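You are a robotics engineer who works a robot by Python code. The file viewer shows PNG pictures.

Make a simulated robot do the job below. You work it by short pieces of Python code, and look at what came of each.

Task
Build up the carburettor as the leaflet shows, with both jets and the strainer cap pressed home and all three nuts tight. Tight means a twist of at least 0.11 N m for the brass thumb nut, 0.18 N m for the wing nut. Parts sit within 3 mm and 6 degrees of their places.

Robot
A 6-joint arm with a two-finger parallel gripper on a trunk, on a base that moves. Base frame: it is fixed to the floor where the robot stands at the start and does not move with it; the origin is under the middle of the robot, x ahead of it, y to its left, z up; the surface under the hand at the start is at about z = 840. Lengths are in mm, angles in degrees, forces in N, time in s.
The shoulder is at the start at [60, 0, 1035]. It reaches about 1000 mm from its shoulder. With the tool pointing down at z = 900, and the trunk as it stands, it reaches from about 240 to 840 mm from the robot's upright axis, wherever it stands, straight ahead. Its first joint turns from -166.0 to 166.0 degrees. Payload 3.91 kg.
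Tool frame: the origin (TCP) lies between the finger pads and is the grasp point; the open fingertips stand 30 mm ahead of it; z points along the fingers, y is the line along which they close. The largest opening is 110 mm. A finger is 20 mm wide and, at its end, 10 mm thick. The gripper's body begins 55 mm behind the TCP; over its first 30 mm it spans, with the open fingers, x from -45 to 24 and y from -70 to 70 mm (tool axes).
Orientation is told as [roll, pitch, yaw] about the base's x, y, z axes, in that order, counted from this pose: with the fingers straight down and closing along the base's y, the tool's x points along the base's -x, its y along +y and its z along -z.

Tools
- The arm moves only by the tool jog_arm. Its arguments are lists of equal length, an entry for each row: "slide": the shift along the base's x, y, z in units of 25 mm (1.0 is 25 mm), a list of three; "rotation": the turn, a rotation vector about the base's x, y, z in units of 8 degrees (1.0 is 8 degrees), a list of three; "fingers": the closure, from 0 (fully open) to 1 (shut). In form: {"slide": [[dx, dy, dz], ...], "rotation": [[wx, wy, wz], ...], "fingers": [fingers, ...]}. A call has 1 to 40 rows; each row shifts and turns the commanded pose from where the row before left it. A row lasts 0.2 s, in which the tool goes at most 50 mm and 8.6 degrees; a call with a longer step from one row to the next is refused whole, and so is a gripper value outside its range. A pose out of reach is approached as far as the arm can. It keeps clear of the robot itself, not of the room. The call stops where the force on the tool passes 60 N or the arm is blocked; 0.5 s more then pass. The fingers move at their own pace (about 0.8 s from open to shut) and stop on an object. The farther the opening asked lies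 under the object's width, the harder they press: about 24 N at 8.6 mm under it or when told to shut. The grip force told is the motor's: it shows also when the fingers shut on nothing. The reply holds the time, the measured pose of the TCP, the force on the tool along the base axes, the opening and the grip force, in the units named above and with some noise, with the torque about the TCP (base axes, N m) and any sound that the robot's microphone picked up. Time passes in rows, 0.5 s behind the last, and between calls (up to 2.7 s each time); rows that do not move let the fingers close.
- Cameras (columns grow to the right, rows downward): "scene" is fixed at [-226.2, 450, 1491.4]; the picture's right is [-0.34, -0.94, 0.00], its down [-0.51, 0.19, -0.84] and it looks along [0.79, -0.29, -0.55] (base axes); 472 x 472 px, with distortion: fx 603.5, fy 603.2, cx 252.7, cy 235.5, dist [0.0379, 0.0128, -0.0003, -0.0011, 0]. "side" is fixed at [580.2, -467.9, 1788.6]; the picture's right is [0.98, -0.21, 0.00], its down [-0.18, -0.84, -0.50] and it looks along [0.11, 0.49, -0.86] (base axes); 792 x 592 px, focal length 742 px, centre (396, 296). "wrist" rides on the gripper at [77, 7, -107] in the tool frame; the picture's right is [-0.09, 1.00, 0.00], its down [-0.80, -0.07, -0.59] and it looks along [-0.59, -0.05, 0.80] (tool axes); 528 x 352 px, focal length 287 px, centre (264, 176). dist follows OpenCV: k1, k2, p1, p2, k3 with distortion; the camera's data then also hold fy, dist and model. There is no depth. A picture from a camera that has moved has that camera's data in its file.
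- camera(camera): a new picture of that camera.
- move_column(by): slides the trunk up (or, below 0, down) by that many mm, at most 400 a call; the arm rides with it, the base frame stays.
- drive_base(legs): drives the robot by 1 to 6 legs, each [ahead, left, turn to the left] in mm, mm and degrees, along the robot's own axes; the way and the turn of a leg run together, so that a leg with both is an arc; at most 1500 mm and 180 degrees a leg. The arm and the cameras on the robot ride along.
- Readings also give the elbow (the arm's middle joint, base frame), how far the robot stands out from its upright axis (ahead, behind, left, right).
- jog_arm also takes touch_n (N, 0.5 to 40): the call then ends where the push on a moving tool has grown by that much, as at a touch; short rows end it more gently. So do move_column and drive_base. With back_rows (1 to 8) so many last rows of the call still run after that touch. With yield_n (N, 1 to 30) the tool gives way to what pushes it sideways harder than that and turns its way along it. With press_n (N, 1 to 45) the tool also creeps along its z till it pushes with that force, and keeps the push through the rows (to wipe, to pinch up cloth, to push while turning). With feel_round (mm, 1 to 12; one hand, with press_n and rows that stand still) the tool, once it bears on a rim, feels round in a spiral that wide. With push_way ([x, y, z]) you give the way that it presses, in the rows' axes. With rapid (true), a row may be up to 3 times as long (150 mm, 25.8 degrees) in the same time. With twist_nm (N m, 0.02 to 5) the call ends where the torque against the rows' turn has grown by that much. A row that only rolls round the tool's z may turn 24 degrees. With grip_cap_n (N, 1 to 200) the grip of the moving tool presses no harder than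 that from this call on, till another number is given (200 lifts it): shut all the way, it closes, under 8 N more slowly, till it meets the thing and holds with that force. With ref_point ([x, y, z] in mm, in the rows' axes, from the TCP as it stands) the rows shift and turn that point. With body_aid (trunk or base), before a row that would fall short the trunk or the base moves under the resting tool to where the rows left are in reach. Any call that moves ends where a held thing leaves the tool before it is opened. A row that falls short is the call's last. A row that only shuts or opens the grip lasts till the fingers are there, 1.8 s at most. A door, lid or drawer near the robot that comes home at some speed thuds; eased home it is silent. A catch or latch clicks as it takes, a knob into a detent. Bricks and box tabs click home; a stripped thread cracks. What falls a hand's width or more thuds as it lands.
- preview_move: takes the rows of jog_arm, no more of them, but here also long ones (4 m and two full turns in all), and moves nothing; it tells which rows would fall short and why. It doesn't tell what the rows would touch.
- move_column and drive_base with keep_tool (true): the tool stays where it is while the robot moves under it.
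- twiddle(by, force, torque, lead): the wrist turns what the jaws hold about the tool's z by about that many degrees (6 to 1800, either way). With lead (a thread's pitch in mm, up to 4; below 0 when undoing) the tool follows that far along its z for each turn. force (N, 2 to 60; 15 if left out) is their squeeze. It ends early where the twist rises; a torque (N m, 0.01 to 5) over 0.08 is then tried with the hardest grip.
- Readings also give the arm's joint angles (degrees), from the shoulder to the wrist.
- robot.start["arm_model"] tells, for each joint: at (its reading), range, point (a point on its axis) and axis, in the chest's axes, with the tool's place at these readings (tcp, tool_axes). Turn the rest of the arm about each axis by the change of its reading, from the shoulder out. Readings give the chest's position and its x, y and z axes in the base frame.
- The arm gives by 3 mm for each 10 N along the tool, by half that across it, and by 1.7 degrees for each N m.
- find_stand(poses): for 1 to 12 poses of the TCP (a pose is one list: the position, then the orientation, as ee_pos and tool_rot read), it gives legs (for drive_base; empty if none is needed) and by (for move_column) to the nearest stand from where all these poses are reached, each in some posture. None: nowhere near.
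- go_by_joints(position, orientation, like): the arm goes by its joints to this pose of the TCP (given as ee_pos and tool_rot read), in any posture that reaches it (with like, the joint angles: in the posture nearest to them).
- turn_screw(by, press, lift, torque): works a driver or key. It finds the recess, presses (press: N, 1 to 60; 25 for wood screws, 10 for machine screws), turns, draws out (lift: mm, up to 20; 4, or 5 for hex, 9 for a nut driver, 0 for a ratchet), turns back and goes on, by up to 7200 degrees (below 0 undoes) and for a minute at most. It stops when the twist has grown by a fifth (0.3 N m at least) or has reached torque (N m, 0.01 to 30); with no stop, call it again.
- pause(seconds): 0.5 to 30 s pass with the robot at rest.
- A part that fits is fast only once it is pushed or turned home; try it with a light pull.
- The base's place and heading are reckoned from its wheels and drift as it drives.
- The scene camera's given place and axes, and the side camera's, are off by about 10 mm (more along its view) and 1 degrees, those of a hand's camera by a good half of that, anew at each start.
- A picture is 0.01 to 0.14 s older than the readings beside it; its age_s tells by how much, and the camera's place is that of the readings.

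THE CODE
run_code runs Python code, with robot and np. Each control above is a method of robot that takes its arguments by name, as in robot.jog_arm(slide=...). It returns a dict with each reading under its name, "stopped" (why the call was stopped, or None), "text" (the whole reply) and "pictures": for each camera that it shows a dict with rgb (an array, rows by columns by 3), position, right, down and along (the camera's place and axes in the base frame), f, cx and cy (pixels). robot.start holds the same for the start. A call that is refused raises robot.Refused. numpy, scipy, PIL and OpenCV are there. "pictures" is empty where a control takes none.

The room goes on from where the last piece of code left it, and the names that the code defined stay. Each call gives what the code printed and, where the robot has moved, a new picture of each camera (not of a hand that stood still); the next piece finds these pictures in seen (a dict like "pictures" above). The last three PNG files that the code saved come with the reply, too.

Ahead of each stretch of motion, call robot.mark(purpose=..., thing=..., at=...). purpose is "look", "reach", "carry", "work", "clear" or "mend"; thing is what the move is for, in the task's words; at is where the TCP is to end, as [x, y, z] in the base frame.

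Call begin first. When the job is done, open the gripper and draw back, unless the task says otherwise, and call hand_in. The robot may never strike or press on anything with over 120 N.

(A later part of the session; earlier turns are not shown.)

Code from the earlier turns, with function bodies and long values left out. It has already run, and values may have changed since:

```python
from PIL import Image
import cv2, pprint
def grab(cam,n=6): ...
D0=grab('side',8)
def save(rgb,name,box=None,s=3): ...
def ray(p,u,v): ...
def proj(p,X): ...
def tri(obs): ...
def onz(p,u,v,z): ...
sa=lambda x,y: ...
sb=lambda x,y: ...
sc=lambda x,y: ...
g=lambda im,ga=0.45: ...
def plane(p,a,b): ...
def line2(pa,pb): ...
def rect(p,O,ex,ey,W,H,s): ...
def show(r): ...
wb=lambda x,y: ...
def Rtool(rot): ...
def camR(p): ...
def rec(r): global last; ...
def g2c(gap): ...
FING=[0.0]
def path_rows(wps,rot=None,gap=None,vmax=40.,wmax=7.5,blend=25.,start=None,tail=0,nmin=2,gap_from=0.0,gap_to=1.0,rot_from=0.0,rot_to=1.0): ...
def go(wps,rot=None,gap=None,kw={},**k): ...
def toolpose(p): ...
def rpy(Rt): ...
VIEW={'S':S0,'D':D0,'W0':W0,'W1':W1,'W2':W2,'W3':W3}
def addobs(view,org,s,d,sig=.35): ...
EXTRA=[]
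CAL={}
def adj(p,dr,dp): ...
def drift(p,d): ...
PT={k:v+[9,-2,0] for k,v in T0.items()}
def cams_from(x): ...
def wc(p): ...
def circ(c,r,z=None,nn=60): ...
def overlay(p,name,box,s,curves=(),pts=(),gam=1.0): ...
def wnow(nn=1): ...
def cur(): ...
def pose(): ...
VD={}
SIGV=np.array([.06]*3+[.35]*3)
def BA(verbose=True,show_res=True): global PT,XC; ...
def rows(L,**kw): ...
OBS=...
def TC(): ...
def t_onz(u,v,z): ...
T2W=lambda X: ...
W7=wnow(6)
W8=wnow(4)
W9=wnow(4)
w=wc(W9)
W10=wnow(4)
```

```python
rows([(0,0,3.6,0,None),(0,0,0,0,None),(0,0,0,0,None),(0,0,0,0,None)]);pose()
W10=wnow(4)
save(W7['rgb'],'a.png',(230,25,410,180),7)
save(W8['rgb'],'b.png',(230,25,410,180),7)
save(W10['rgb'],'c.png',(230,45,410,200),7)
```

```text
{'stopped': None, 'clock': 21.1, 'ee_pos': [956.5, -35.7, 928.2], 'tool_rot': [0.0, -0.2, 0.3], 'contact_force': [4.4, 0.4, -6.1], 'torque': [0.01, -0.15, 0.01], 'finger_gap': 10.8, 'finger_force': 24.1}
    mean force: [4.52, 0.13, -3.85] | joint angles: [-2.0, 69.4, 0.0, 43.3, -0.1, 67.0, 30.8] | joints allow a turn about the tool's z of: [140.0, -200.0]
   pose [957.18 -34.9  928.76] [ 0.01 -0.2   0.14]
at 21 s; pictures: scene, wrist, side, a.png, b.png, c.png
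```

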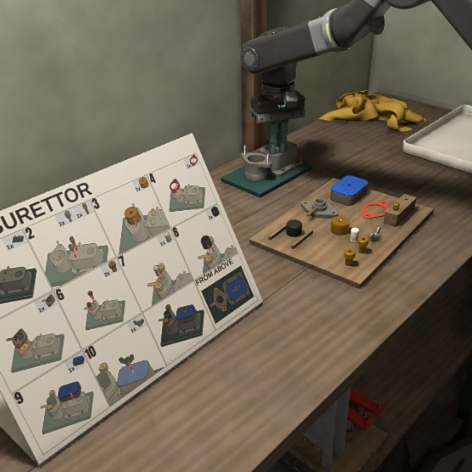

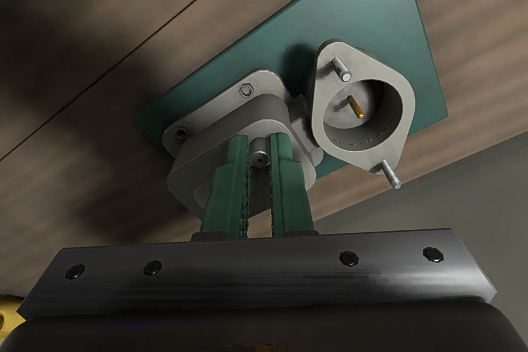

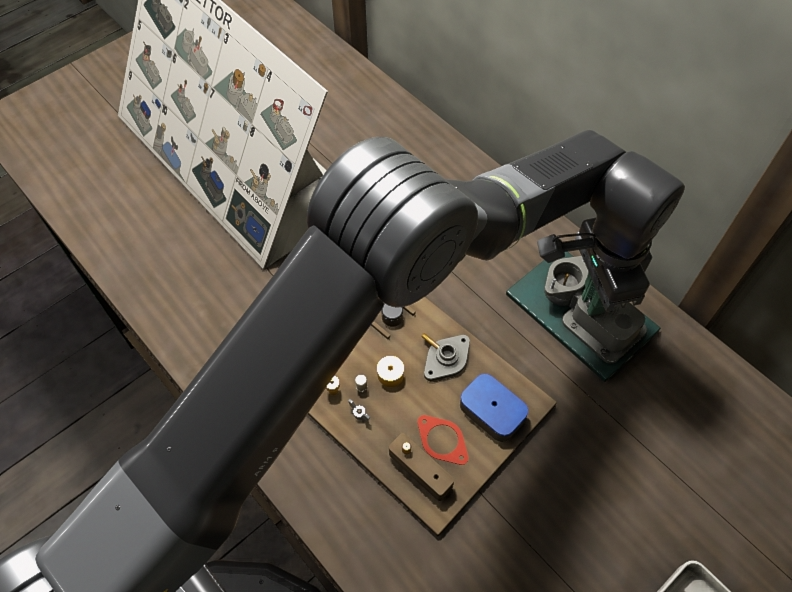

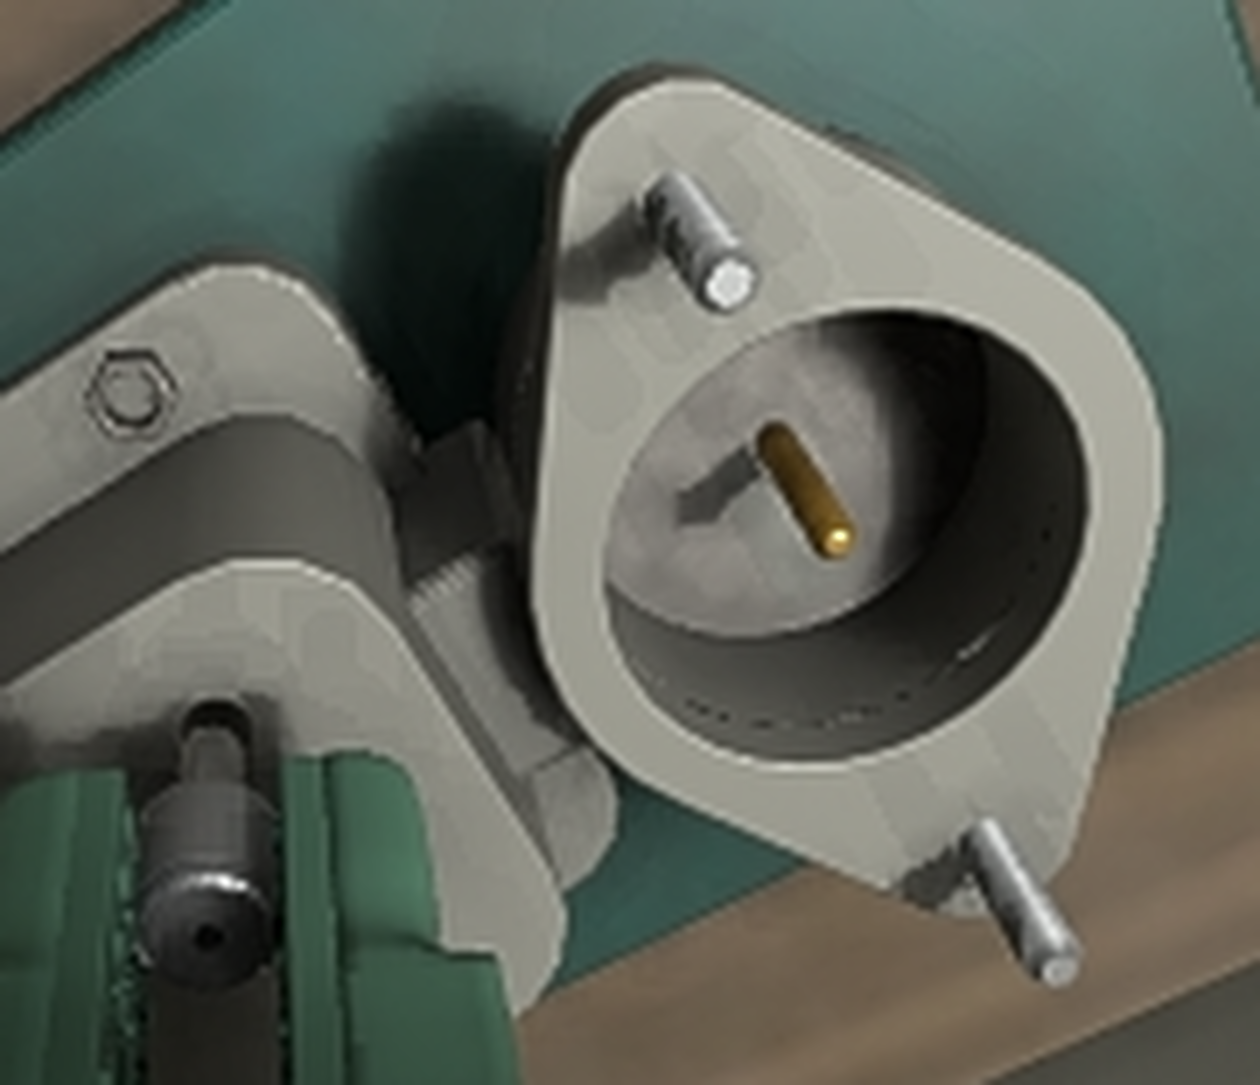

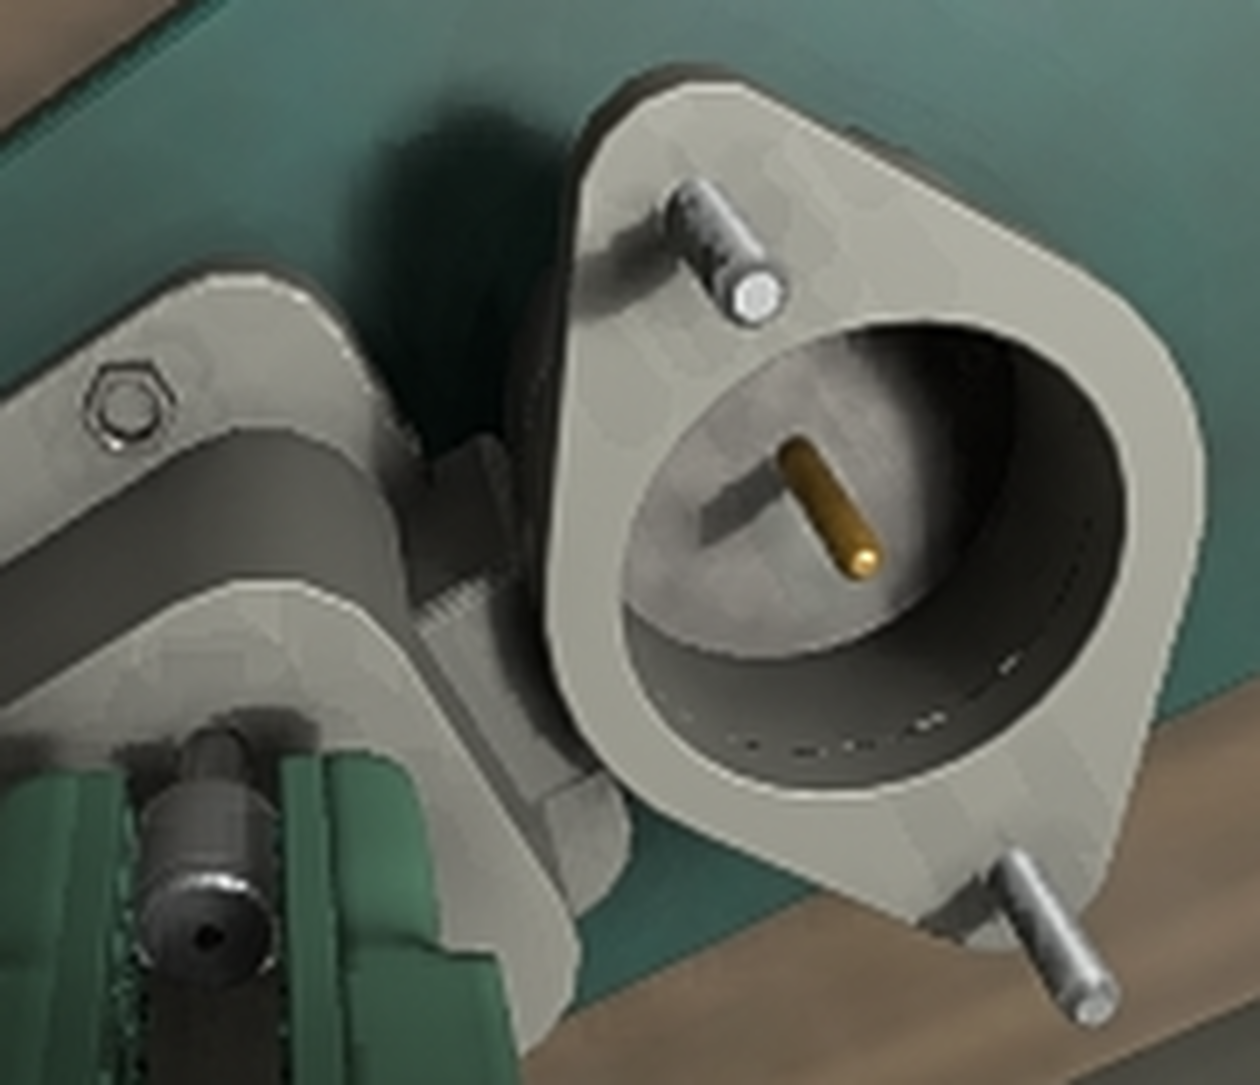

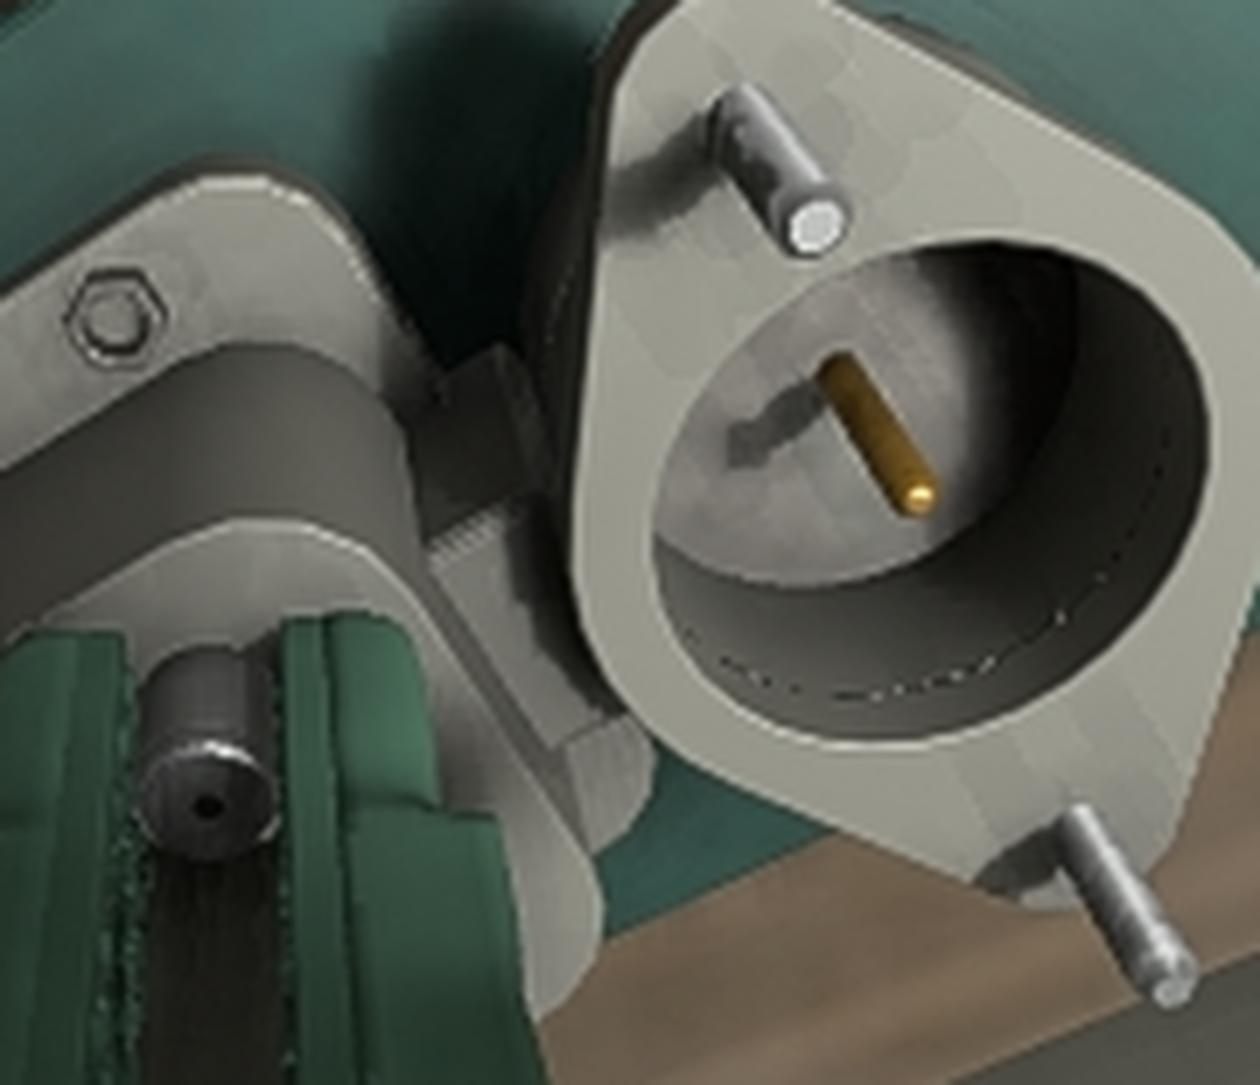

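```python
VIEW.update(W7=W7,W8=W8,W10=W10)
addobs('W7',(230,25),7,{'studNtop':(729,285),'studFtop':(1058,969),'pintop':(836,541),'bolt1':(131,398)},.25)
addobs('W8',(230,25),7,{'studNtop':(756,297),'studFtop':(1094,1005),'pintop':(862,561),'bolt1':(128,409)},.25)
addobs('W10',(230,45),7,{'studNtop':(815,228),'studFtop':(1172,985),'pintop':(917,497),'bolt1':(114,321),'jetSin':(208,806)},.25)
addobs('W7',(235,105),16,{'holeSm':(414,388)},.4)
OBS[:]=[o for o in OBS if o[1]!='jetSin']
EXTRA.append(lambda d:(d['holeSm'][2]-898.9)/.7)
BA(['holeSm','holeBig','studNtop','studFtop','pintop','studtop','pl1','pl2','pl3','bolt1','bolt2','jetB'])
print({k:v.round(2) for k,v in VD.items()})
Dn=grab('side',6)
def shift(A,B,box):
    a=cv2.cvtColor(A['rgb'][box[1]:box[3],box[0]:box[2]],cv2.COLOR_RGB2GRAY).astype(np.float32);b=cv2.cvtColor(B['rgb'][box[1]:box[3],box[0]:box[2]],cv2.COLOR_RGB2GRAY).astype(np.float32)
    M=np.eye(2,3,dtype=np.float32)
    cc,M=cv2.findTransformECC(a,b,M,cv2.MOTION_TRANSLATION,(3,100,1e-5),None,1);return round(cc,3),M[:,2].round(2)
print(shift(D0,Dn,(498,282,530,305)),shift(D0,Dn,(590,362,625,385)),shift(D0,Dn,(420,330,475,385)))
```

```text
mount [-0.22  0.47 -0.45  0.76 -2.17 -8.46] [0.09 0.08 0.08 0.26 0.67 0.8 ] drift [ 6.62 -5.15 -0.41 -0.7   0.23  0.04] fing [-0.83  0.84 -2.32 -0.04] cost 62.7 n 221
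  res D tray_c2 [-0.1 -1.4]
  res D pl1 [ 0.  -1.2]
  res W1 pl1 [-1.5  0.1]
holeSm [955.6 -35.  899. ] [0.7 0.3 0.6]
holeBig [982.  -20.6 898.9] [0.8 0.6 0.7]
studNtop [913.1   4.5 920.1] [0.6 0.3 1. ]
studFtop [973.1  37.2 920.1] [0.8 0.5 1. ]
pintop [942.6  20.6 896.5] [0.8 0.4 1.3]
studtop [980.5 -49.2 936.9] [0.9 0.7 1.2]
pl1 [865.3  40.7 851.4] [0.8 0.7 0.8]
pl2 [969.4  97.3 851.3] [0.7 0.6 0.9]
pl3 [ 954.7 -125.9  851.5] [0.6 0.4 0.8]
bolt1 [936.4 -42.3 863.2] [0.7 0.3 1.3]
bolt2 [962.  -90.  864.1] [0.7 0.4 1.1]
jetB [ 663.1 -170.5  893.3] [0.6 0.3 0.8]
{'W1': array([ 0.03,  0.03, -0.  ,  0.06, -0.08,  0.01]), 'W2': array([-0.02, -0.01, -0.01, -0.05,  0.06, -0.01]), 'W3': array([-0.03, -0.  ,  0.  , -0.17,  0.59, -0.53]), 'W0': array([-0.01, -0.01, -0.01, -0.  ,  0.04, -0.04]), 'W4': array([ 0.01, -0.  ,  0.06,  0.17, -0.13,  0.38]), 'W6': array([ 0.01,  0.  , -0.02,  0.14, -0.03,  0.21]), 'W7': array([ 0.01,  0.  ,  0.01,  0.17, -0.03, -0.  ]), 'W8': array([-0.02, -0.02,  0.  , -0.28,  0.26,  0.05]), 'W10': array([ 0.02,  0.01, -0.  , -0.03, -0.74, -0.19])}
(0.999, array([-0.01, -0.  ], dtype=float32)) (0.704, array([0.25, 1.08], dtype=float32)) (0.994, array([-0.09, -0.12], dtype=float32))
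at 21 s; pictures: none, as the robot has not moved
```

```python
SIGV[3:]=.6
robot.mark(purpose='clear',thing='silver jet',at=[956,-35,975])
rows([(0,0,0,0,g2c(21))]);p,_=pose()
robot.mark(purpose='reach',thing='brass jet',at=[663,-170.5,913.5])
go([[p[0],p[1],990],[663,-170.5,985],[663,-170.5,942]],rot=60,gap=24,blend=40,vmax=42,rot_from=.15,rot_to=.9);pose()
W11=wnow(6)
save(W11['rgb'],'a.png',None,3)
overlay(wc(W11),'b.png',(220,80,310,170),12,[circ(PT['jetB'],5.5,892.3),circ(PT['jetB'],5.5,880.3)],pts=[PT['jetB']],gam=.7)
```

```text
{'stopped': None, 'clock': 22.6, 'ee_pos': [956.4, -35.4, 928.6], 'tool_rot': [-0.1, -0.1, 0.3], 'contact_force': [-0.4, -0.6, 0.7], 'torque': [0.0, 0.02, 0.0], 'finger_gap': 20.7, 'finger_force': 0.1}
    mean force: [0.29, -0.14, 0.04] | joint angles: [-2.0, 69.6, 0.0, 42.9, -0.1, 67.3, 30.8] | joints allow a turn about the tool's z of: [140.0, -200.0] | heard: pop
   pose [956.93 -34.6  929.06] [-0.05 -0.12  0.14]
{'stopped': None, 'clock': 26.0, 'ee_pos': [659.8, -171.7, 942.3], 'tool_rot': [0.2, 0.4, 59.8], 'contact_force': [-0.6, 0.0, 0.1], 'torque': [-0.01, -0.05, -0.03], 'finger_gap': 23.8, 'finger_force': 0.2}
    joint angles: [-7.2, 39.8, 0.0, 110.3, 0.1, 30.3, -23.8] | joints allow a turn about the tool's z of: [190.0, -150.0]
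   pose [ 660.   -171.79  942.46] [ 0.19  0.38 59.82]
at 26 s; pictures: scene, wrist, side, a.png, b.png
```

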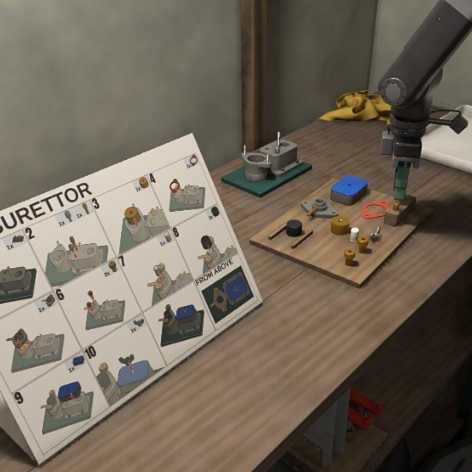

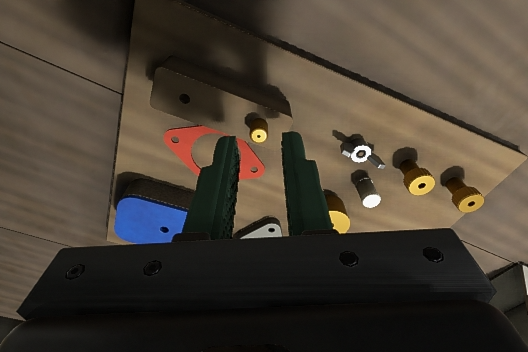

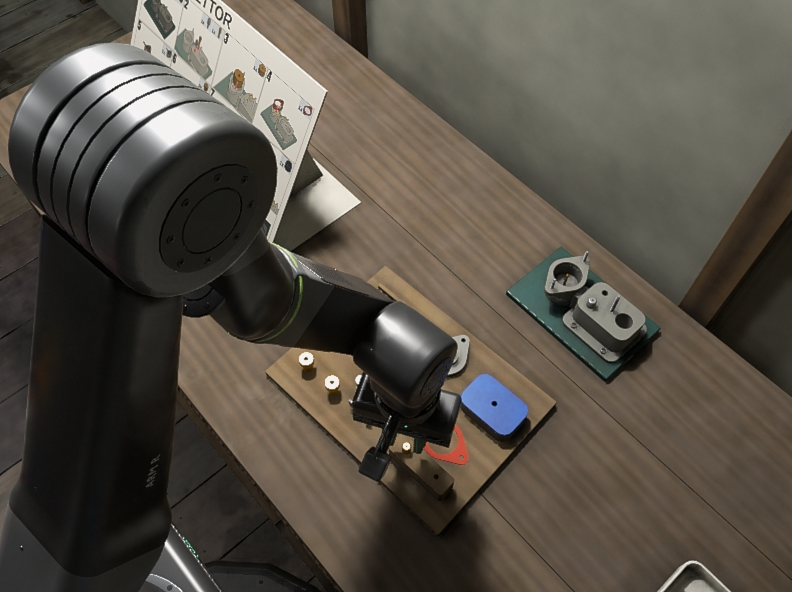

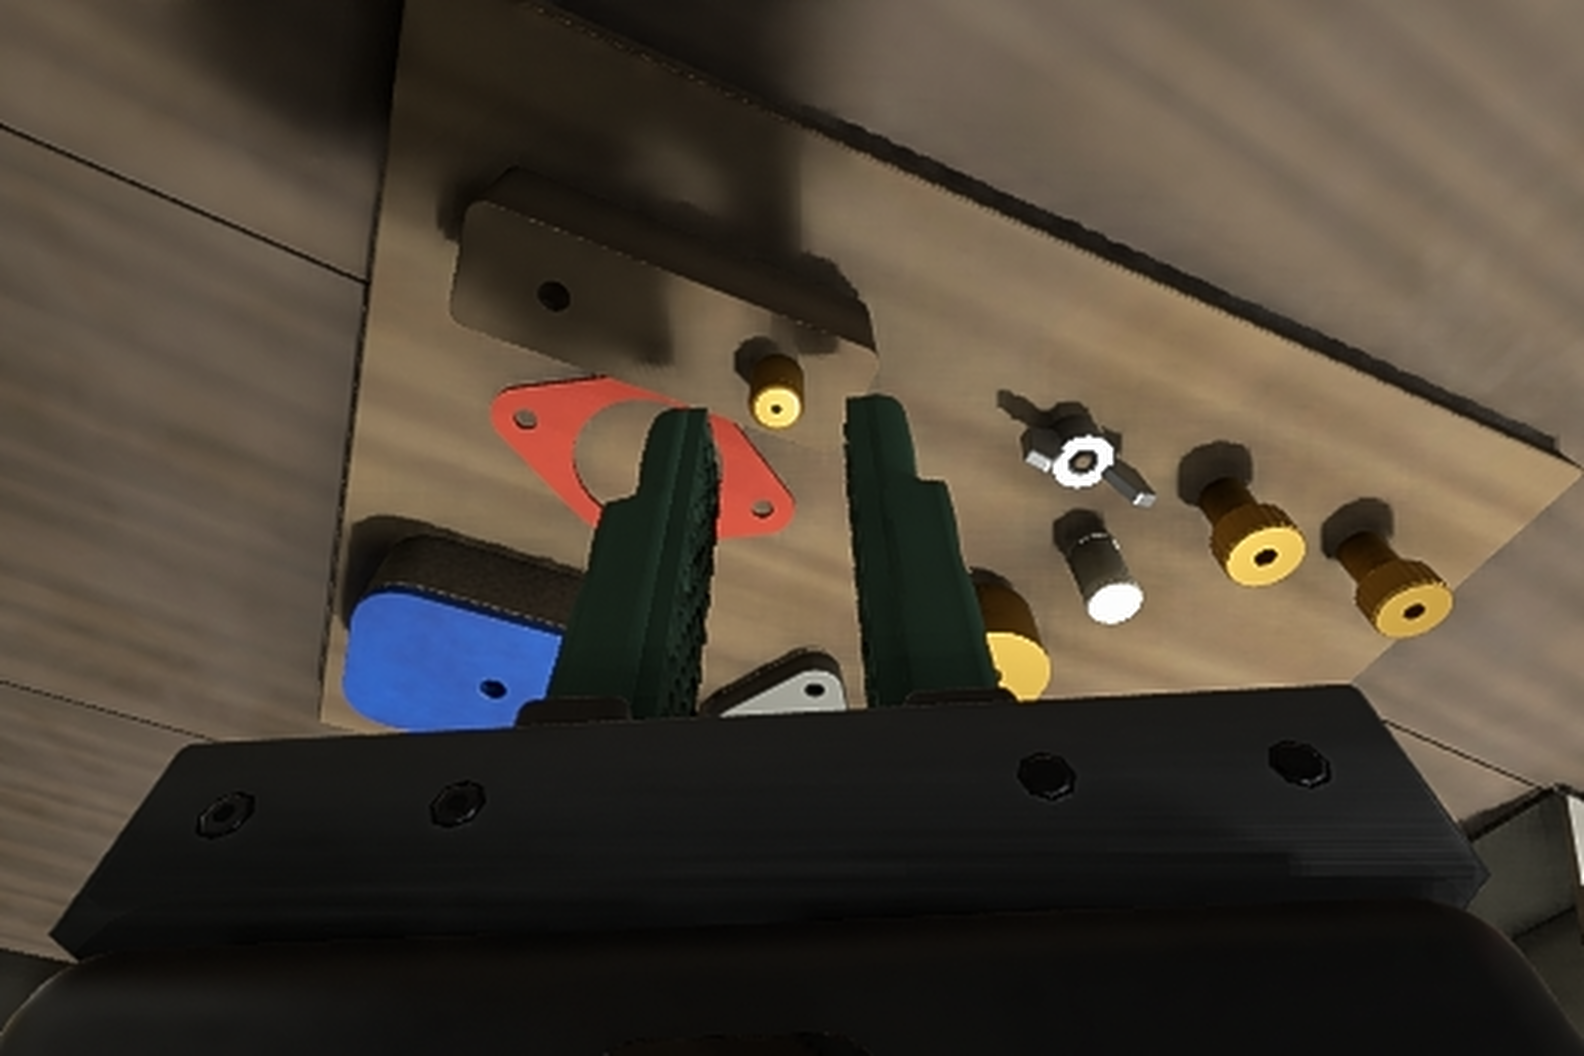

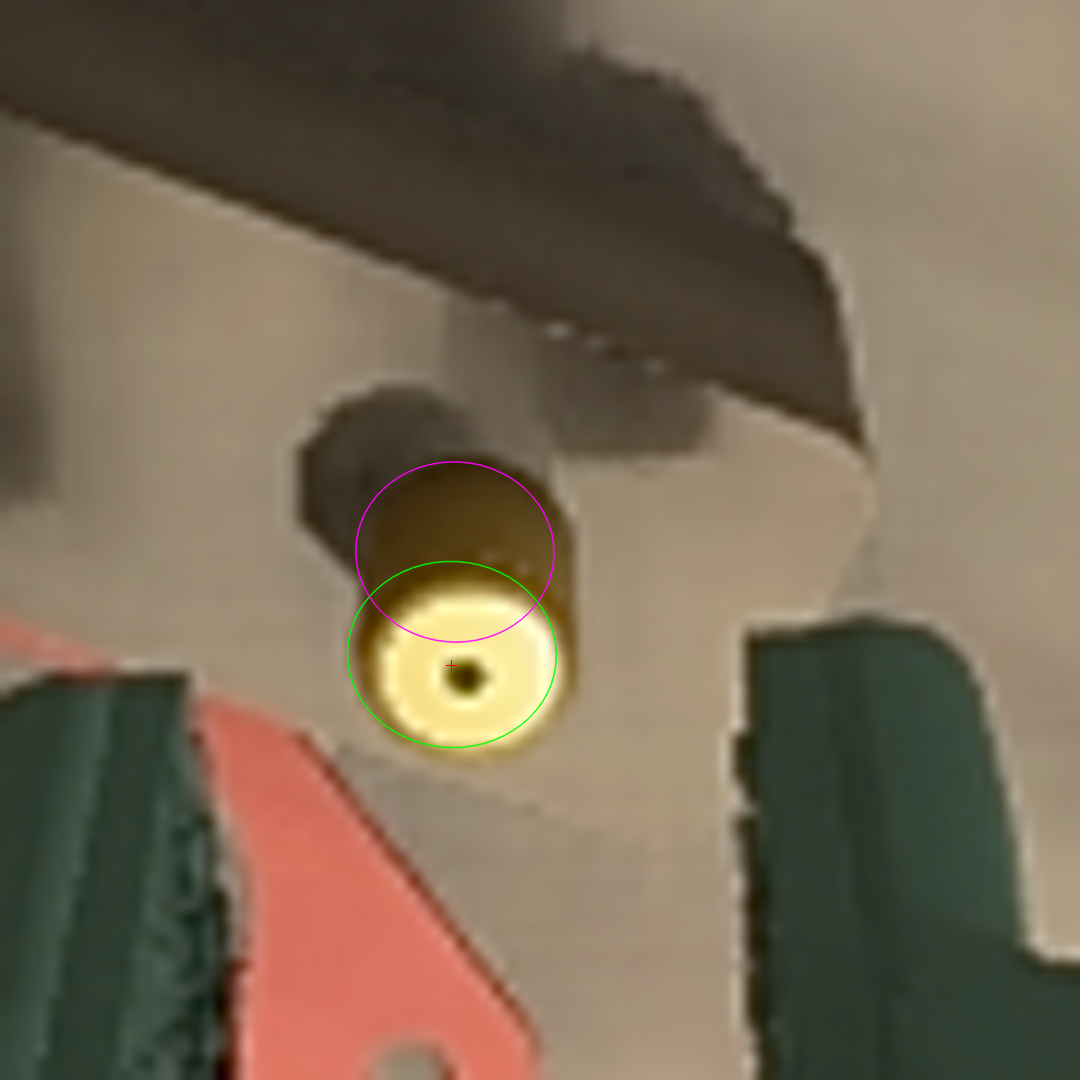

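```python
VIEW['W11']=W11
Dn=grab('side',6);Sn=grab('scene',6)
save(W11['rgb'],'a.png',(320,115,528,235),7)
save(W11['rgb'],'b.png',(95,80,295,250),7)
a=cv2.resize(Dn['rgb'][270:350,560:660],None,fx=8,fy=8,interpolation=cv2.INTER_CUBIC);b=cv2.resize(Sn['rgb'][125:178,235:302],None,fx=12,fy=12,interpolation=cv2.INTER_CUBIC)
Image.fromarray(np.vstack([a,b[:,:800]])).save('c.png')
```

```text
at 26 s; pictures: a.png, b.png, c.png
```

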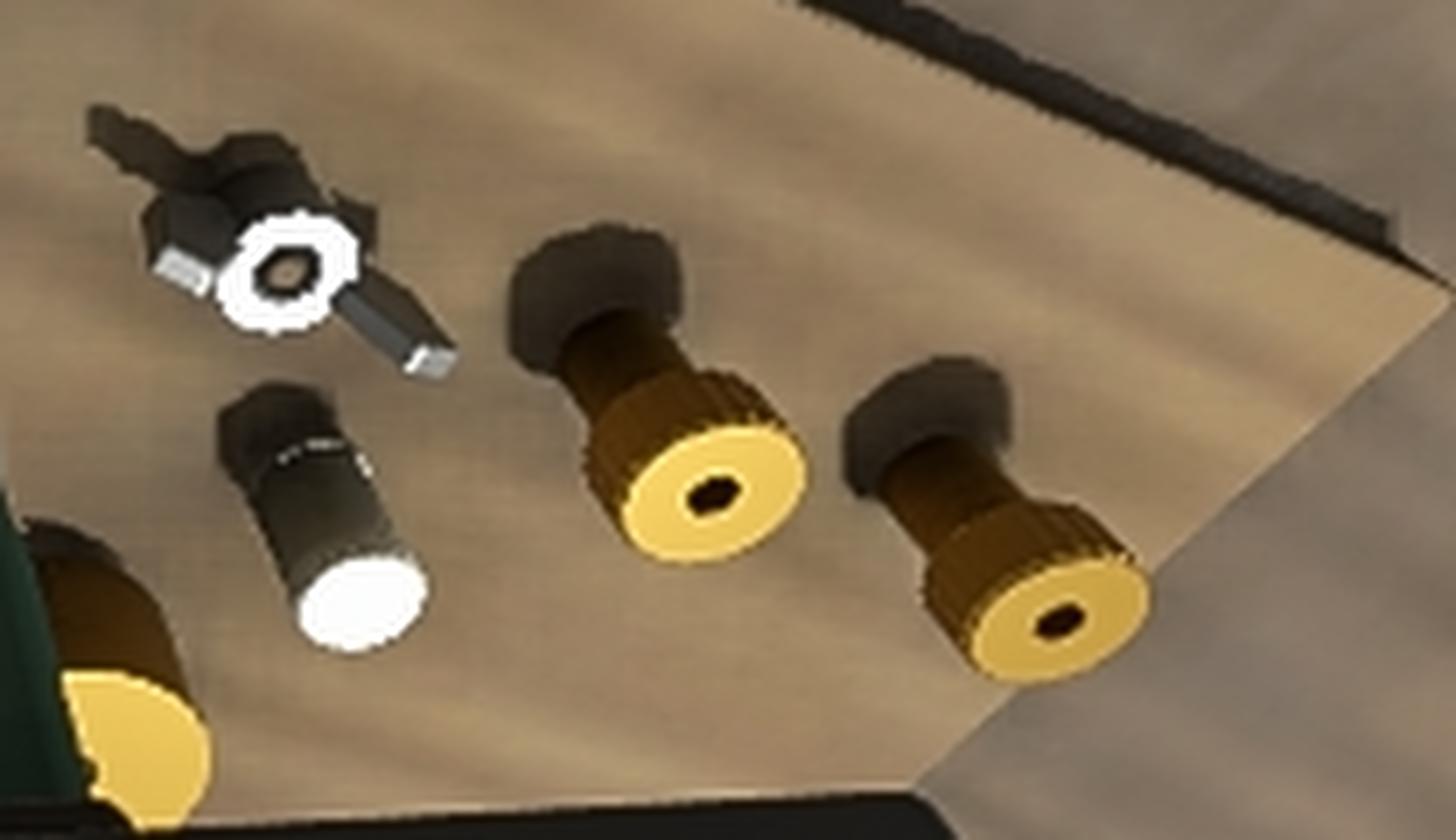

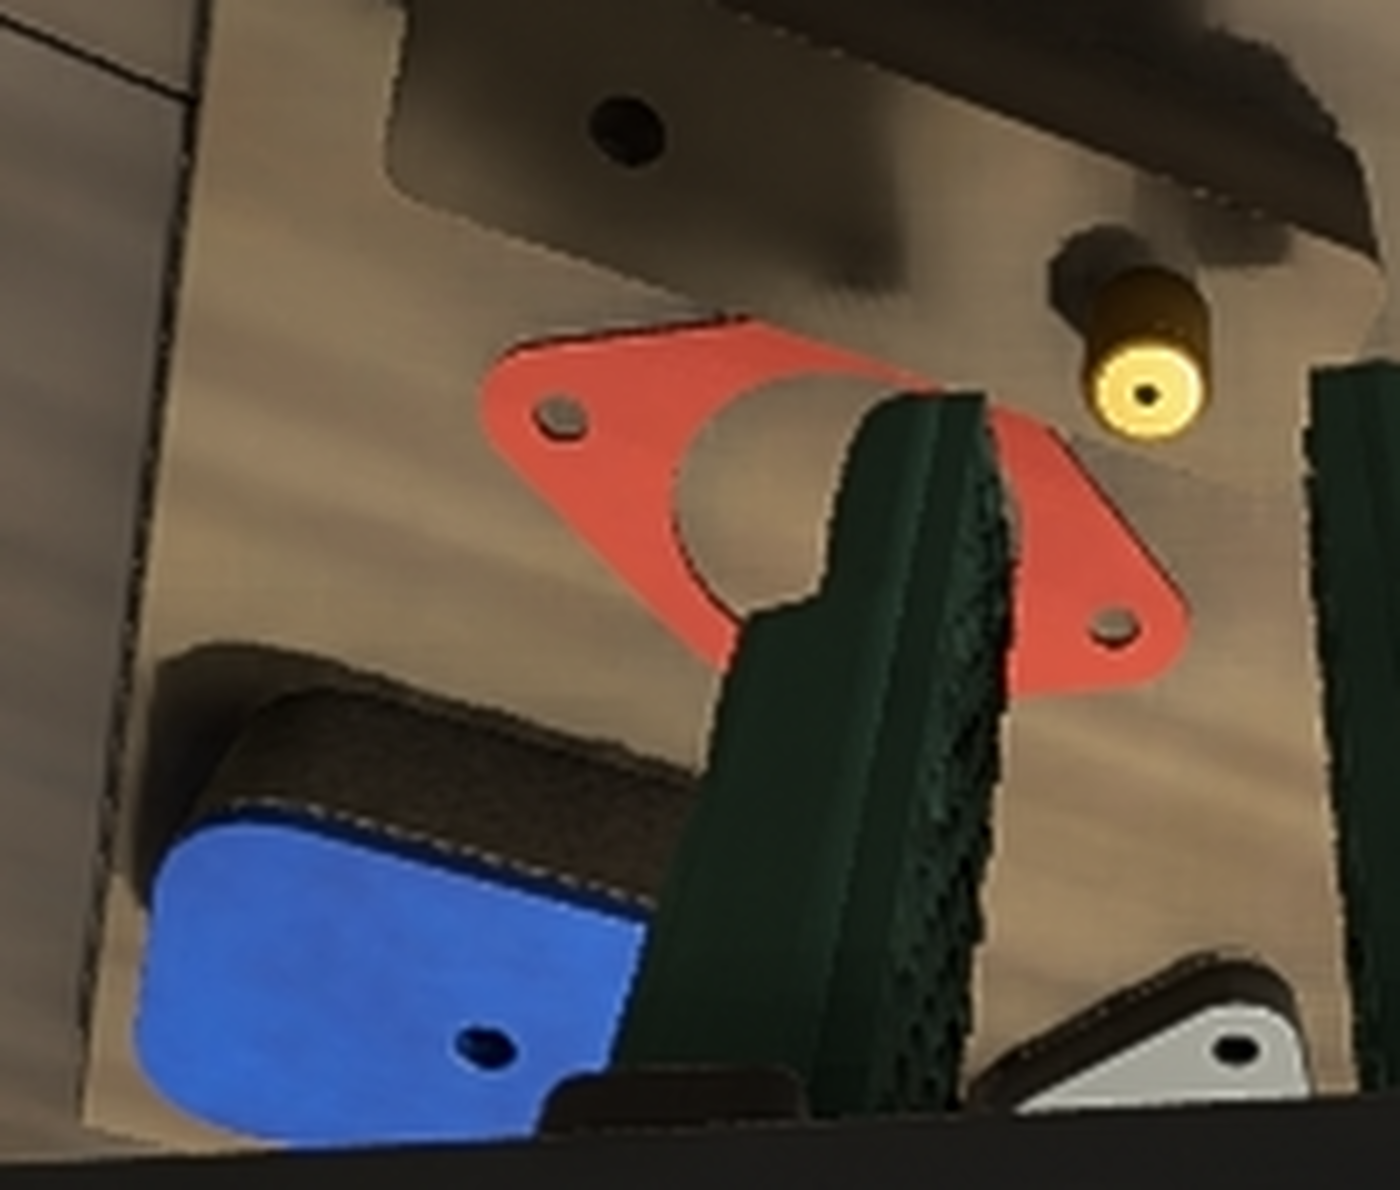

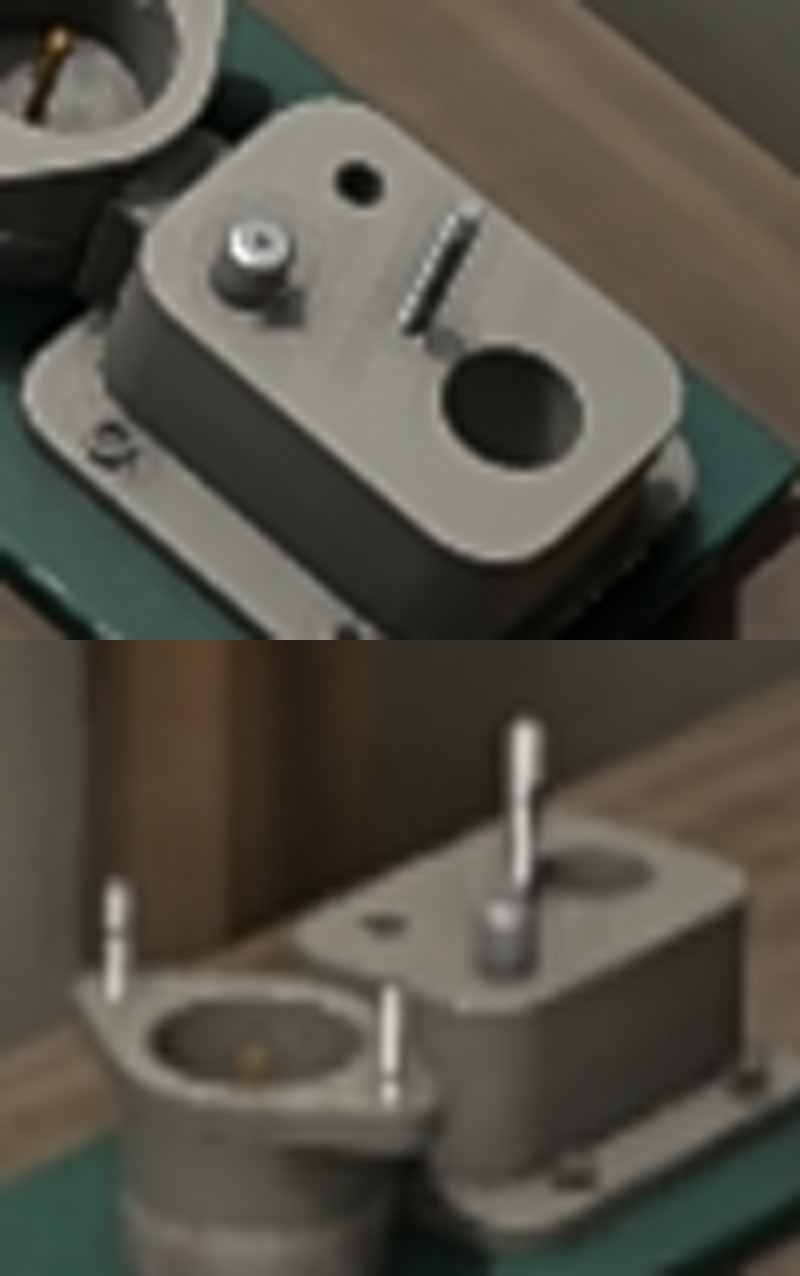

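```python
addobs('W11',(320,115),7,{'nutB':(713,494),'nutA':(1059,620),'strainer':(362,603),'wing':(288,272),'tray_c2':(1451,289),'wingL':(182,269),'wingR':(433,361)},.25)
addobs('W11',(95,80),7,{'jetB':(1147,394),'gask2':(560,417),'gask1':(1114,628),'filter':(486,1047),'lidh2':(1236,1050),'tray_c4':(84,1126),'blkhole':(628,130)},.25)
OBS+=[('D','wing',*sc(397,605),.4),('W2','wing',5+718/6,10+346/6,.4),('W1','wing',*wb(700,342),.4),('D','wingL',*sc(432,632),.6),('D','wingR',*sc(361,565),.6),('W2','wingL',5+657/6,10+363/6,.5),('W2','wingR',5+763/6,10+343/6,.6),('D','blkhole',436.6,476.6,.7)]
EXTRA.append(lambda d:np.array([(d['blkhole'][2]-880.3)/.5,(d['blkhole'][0]-d['jetS'][0])/.3,(d['blkhole'][1]-d['jetS'][1])/.3,(d['wingL'][2]-d['wingR'][2])/.3]))
BA()
def truepose(view):
    """tool pose implied by the fitted camera of that view"""
    c=CAL[view];tc=TC();Rt=camR(c)@camR(tc).T;return np.array(c['position'])-Rt@tc['position'],Rt
for v in ('W3','W4','W6','W7','W8','W10','W11'):
    p,Rt=truepose(v);print(v,p.round(2),rpy(Rt).round(2),'read',toolpose(VIEW[v])[0].round(2))
```

```text
mount [-0.23  0.45 -0.43  0.81 -2.27 -8.93] [0.09 0.08 0.08 0.26 0.6  0.76] drift [ 6.69 -5.22 -0.37 -0.61  0.16  0.07] fing [-0.8   0.93 -2.14  0.07] cost 68.2 n 257
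  res D pl1 [ 0.  -1.2]
  res W1 pl1 [-1.5  0.1]
blk [ 641.8 -161.8  880.2] [0.5 0.4 0.5]
blkhole [ 690.1 -212.5  880.1] [0.6 0.4 0.5]
bolt1 [936.1 -42.3 863.4] [0.7 0.3 1.2]
bolt2 [961.7 -89.8 864.2] [0.7 0.5 1.1]
cap [691.6  34.6 875. ] [0.8 0.5 1. ]
filter [ 788.9 -135.5  878.8] [0.6 0.4 0.7]
float [668.8 -53.  875.4] [0.6 0.5 0.7]
gask1 [ 696.7 -129.5  855.3] [0.5 0.4 0.7]
gask2 [ 731.1 -188.5  855.2] [0.6 0.4 0.7]
holeBig [981.7 -20.5 899.1] [0.9 0.7 0.7]
holeSm [955.3 -35.  899.1] [0.7 0.4 0.6]
jetB [ 662.7 -170.4  894. ] [0.5 0.4 0.7]
jetS [ 690.2 -212.4  893.9] [0.6 0.4 0.6]
lidh1 [778.8 -28.3 861.5] [0.7 0.5 0.7]
lidh2 [721.8 -65.7 861.6] [0.6 0.4 0.7]
lidtop [749.9 -47.3 877.9] [0.7 0.6 0.8]
nutA [561.  -16.1 880.8] [0.6 0.5 0.7]
nutB [588.4 -57.9 880.8] [0.6 0.5 0.7]
pintop [942.3  20.6 896.6] [0.8 0.5 1.3]
pl1 [865.2  40.6 851.5] [0.8 0.7 0.8]
pl2 [969.2  97.2 851.5] [0.8 0.6 0.8]
pl3 [ 954.4 -125.7  851.6] [0.6 0.5 0.8]
strainer [626.6 -61.9 877.9] [0.6 0.5 0.7]
studFtop [972.8  37.2 920.3] [0.8 0.5 0.9]
studNtop [912.8   4.5 920.3] [0.6 0.4 0.9]
studtop [980.1 -49.1 937. ] [0.9 0.7 1.2]
tray_c1 [701.5 123.6 851.5] [0.8 0.6 0.8]
tray_c2 [502.4  -7.8 851.5] [0.7 0.7 0.7]
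tray_c3 [ 677.5 -273.8  851.8] [0.6 0.5 0.7]
tray_c4 [ 876.7 -142.4  852.4] [0.7 0.4 0.7]
venturi [990.8 -67.9 899. ] [0.9 0.7 0.8]
wing [ 615.7 -100.1  865.4] [0.5 0.5 0.8]
wingL [ 624.6 -112.8  873.4] [0.5 0.6 0.9]
wingR [607.  -86.4 873.4] [0.6 0.7 0.9]
W3 [ 690.41 -215.88  966.53] [-0.19 -0.19 -0.11] read [ 690.23 -215.79  965.58]
W4 [ 691.07 -212.74  909.84] [0.13 0.08 0.2 ] read [ 690.88 -213.06  910.28]
W6 [956.13 -33.41 972.61] [0.03 0.06 0.17] read [956.04 -33.62 973.03]
W7 [953.97 -34.95 953.54] [0.05 0.05 0.24] read [954.07 -35.17 953.65]
W8 [955.37 -35.12 945.93] [0.02 0.07 0.21] read [955.18 -34.75 945.79]
W10 [956.35 -34.85 928.43] [ 0.02 -0.2   0.14] read [957.18 -34.9  928.76]
W11 [ 660.22 -172.08  942.62] [ 0.21  0.37 59.79] read [ 660.   -171.79  942.46]
at 26 s; pictures: none, as the robot has not moved
```

```python
def rows3(L,**kw):
    """L: list of (dxyz, rotvec_deg, closure or None)"""
    sl=[];ro=[];fg=[]
    for d,rv,c in L:
        sl.append((np.array(d,float)/25).tolist());ro.append((np.array(rv,float)/8).tolist())
        if c is not None:FING[0]=c
        fg.append(float(FING[0]))
    r=rec(robot.jog_arm(slide=sl,rotation=ro,fingers=fg,**kw));show(r);return r
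Z=(0,0,0)
rows3([((2,1.3,-8),(.15,-.25,.1),None),((.5,.4,-12),Z,None),((0,0,-7),Z,None),((0,0,-2.6),Z,None),(Z,Z,None),(Z,Z,1.0),(Z,Z,None)]);pose()
W12=wnow(6)
save(W12['rgb'],'a.png',(215,110,315,200),10)
```

```text
{'stopped': None, 'clock': 28.0, 'ee_pos': [663.3, -168.3, 914.6], 'tool_rot': [0.4, -0.1, 59.9], 'contact_force': [0.7, 1.1, 1.3], 'torque': [0.04, -0.05, -0.02], 'finger_gap': 10.7, 'finger_force': 23.6}
    mean force: [0.24, -0.34, 0.26] | joint angles: [-7.2, 44.2, 0.0, 109.9, 0.6, 25.8, -24.2] | joints allow a turn about the tool's z of: [190.0, -150.0]
   pose [ 662.17 -170.63  913.37] [ 0.26 -0.08 59.77]
at 28 s; pictures: scene, wrist, side, a.png
```

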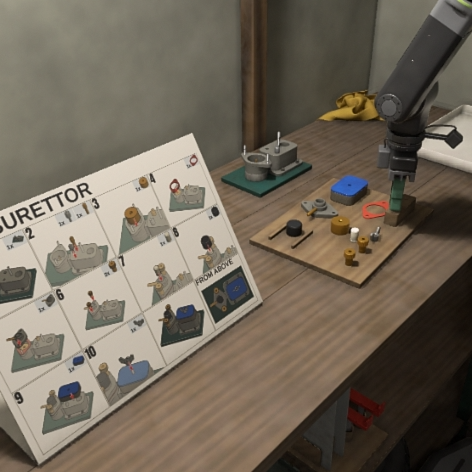

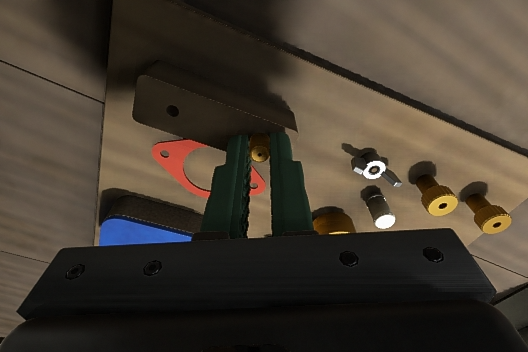

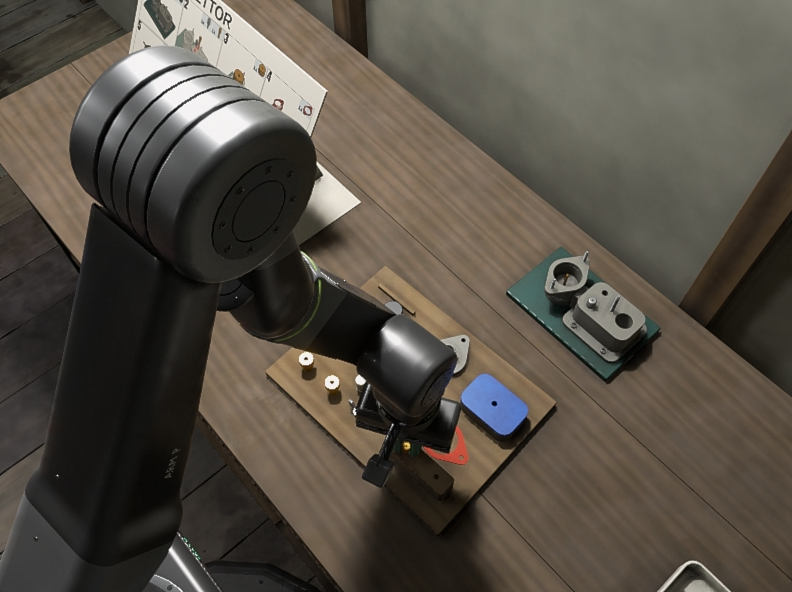

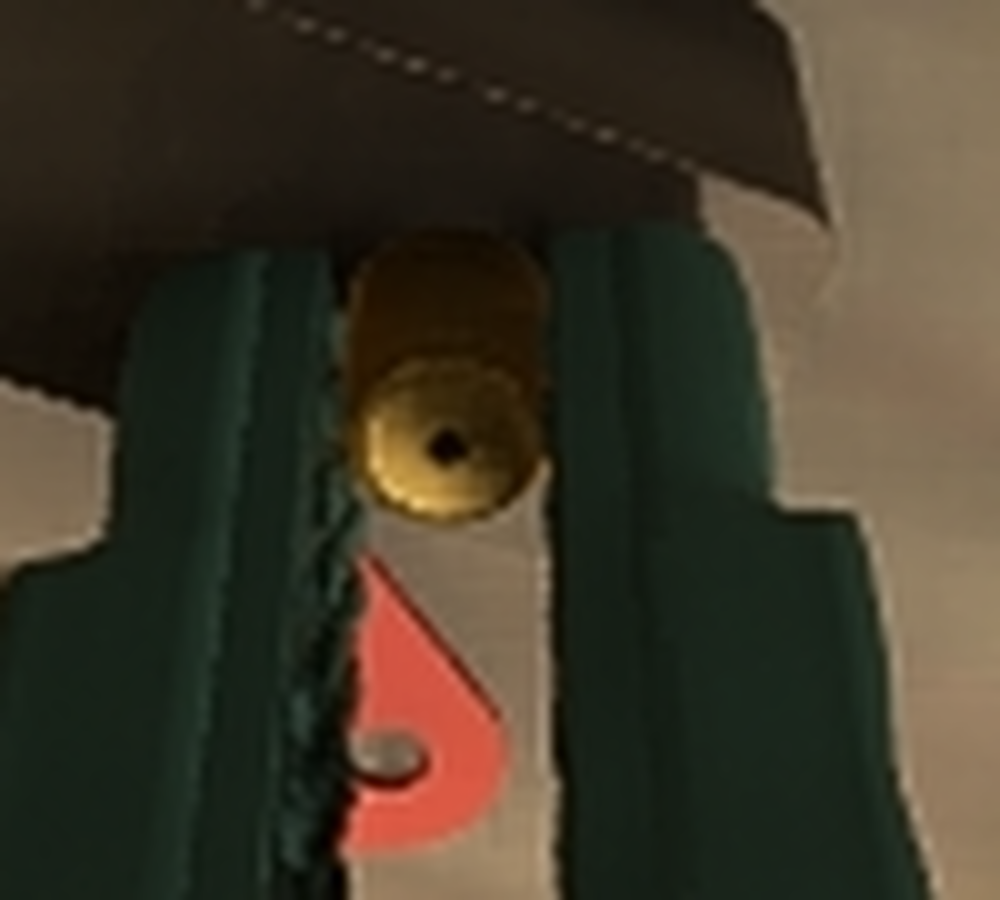

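```python
robot.mark(purpose='carry',thing='brass jet',at=[981.7,-20.5,932])
p,_=cur()
go([[p[0],p[1],990],[975,-24,1003],[980.7,-21.3,966]],blend=35,vmax=42);pose()
W13=wnow(6)
save(W13['rgb'],'a.png',None,3)
save(g(W13['rgb'],.7),'b.png',(215,90,315,190),12)
```

```text
{'stopped': None, 'clock': 31.0, 'ee_pos': [981.0, -19.4, 966.4], 'tool_rot': [0.0, 0.0, 59.8], 'contact_force': [0.5, -0.3, -0.3], 'torque': [-0.02, -0.01, -0.03], 'finger_gap': 10.8, 'finger_force': 23.4}
    joint angles: [-2.0, 71.2, 0.0, 32.7, 0.0, 76.1, -28.9] | joints allow a turn about the tool's z of: [200.0, -140.0]
   pose [982.41 -20.56 967.83] [ 8.000e-02 -3.000e-02  5.978e+01]
at 31 s; pictures: scene, wrist, side, a.png, b.png
```

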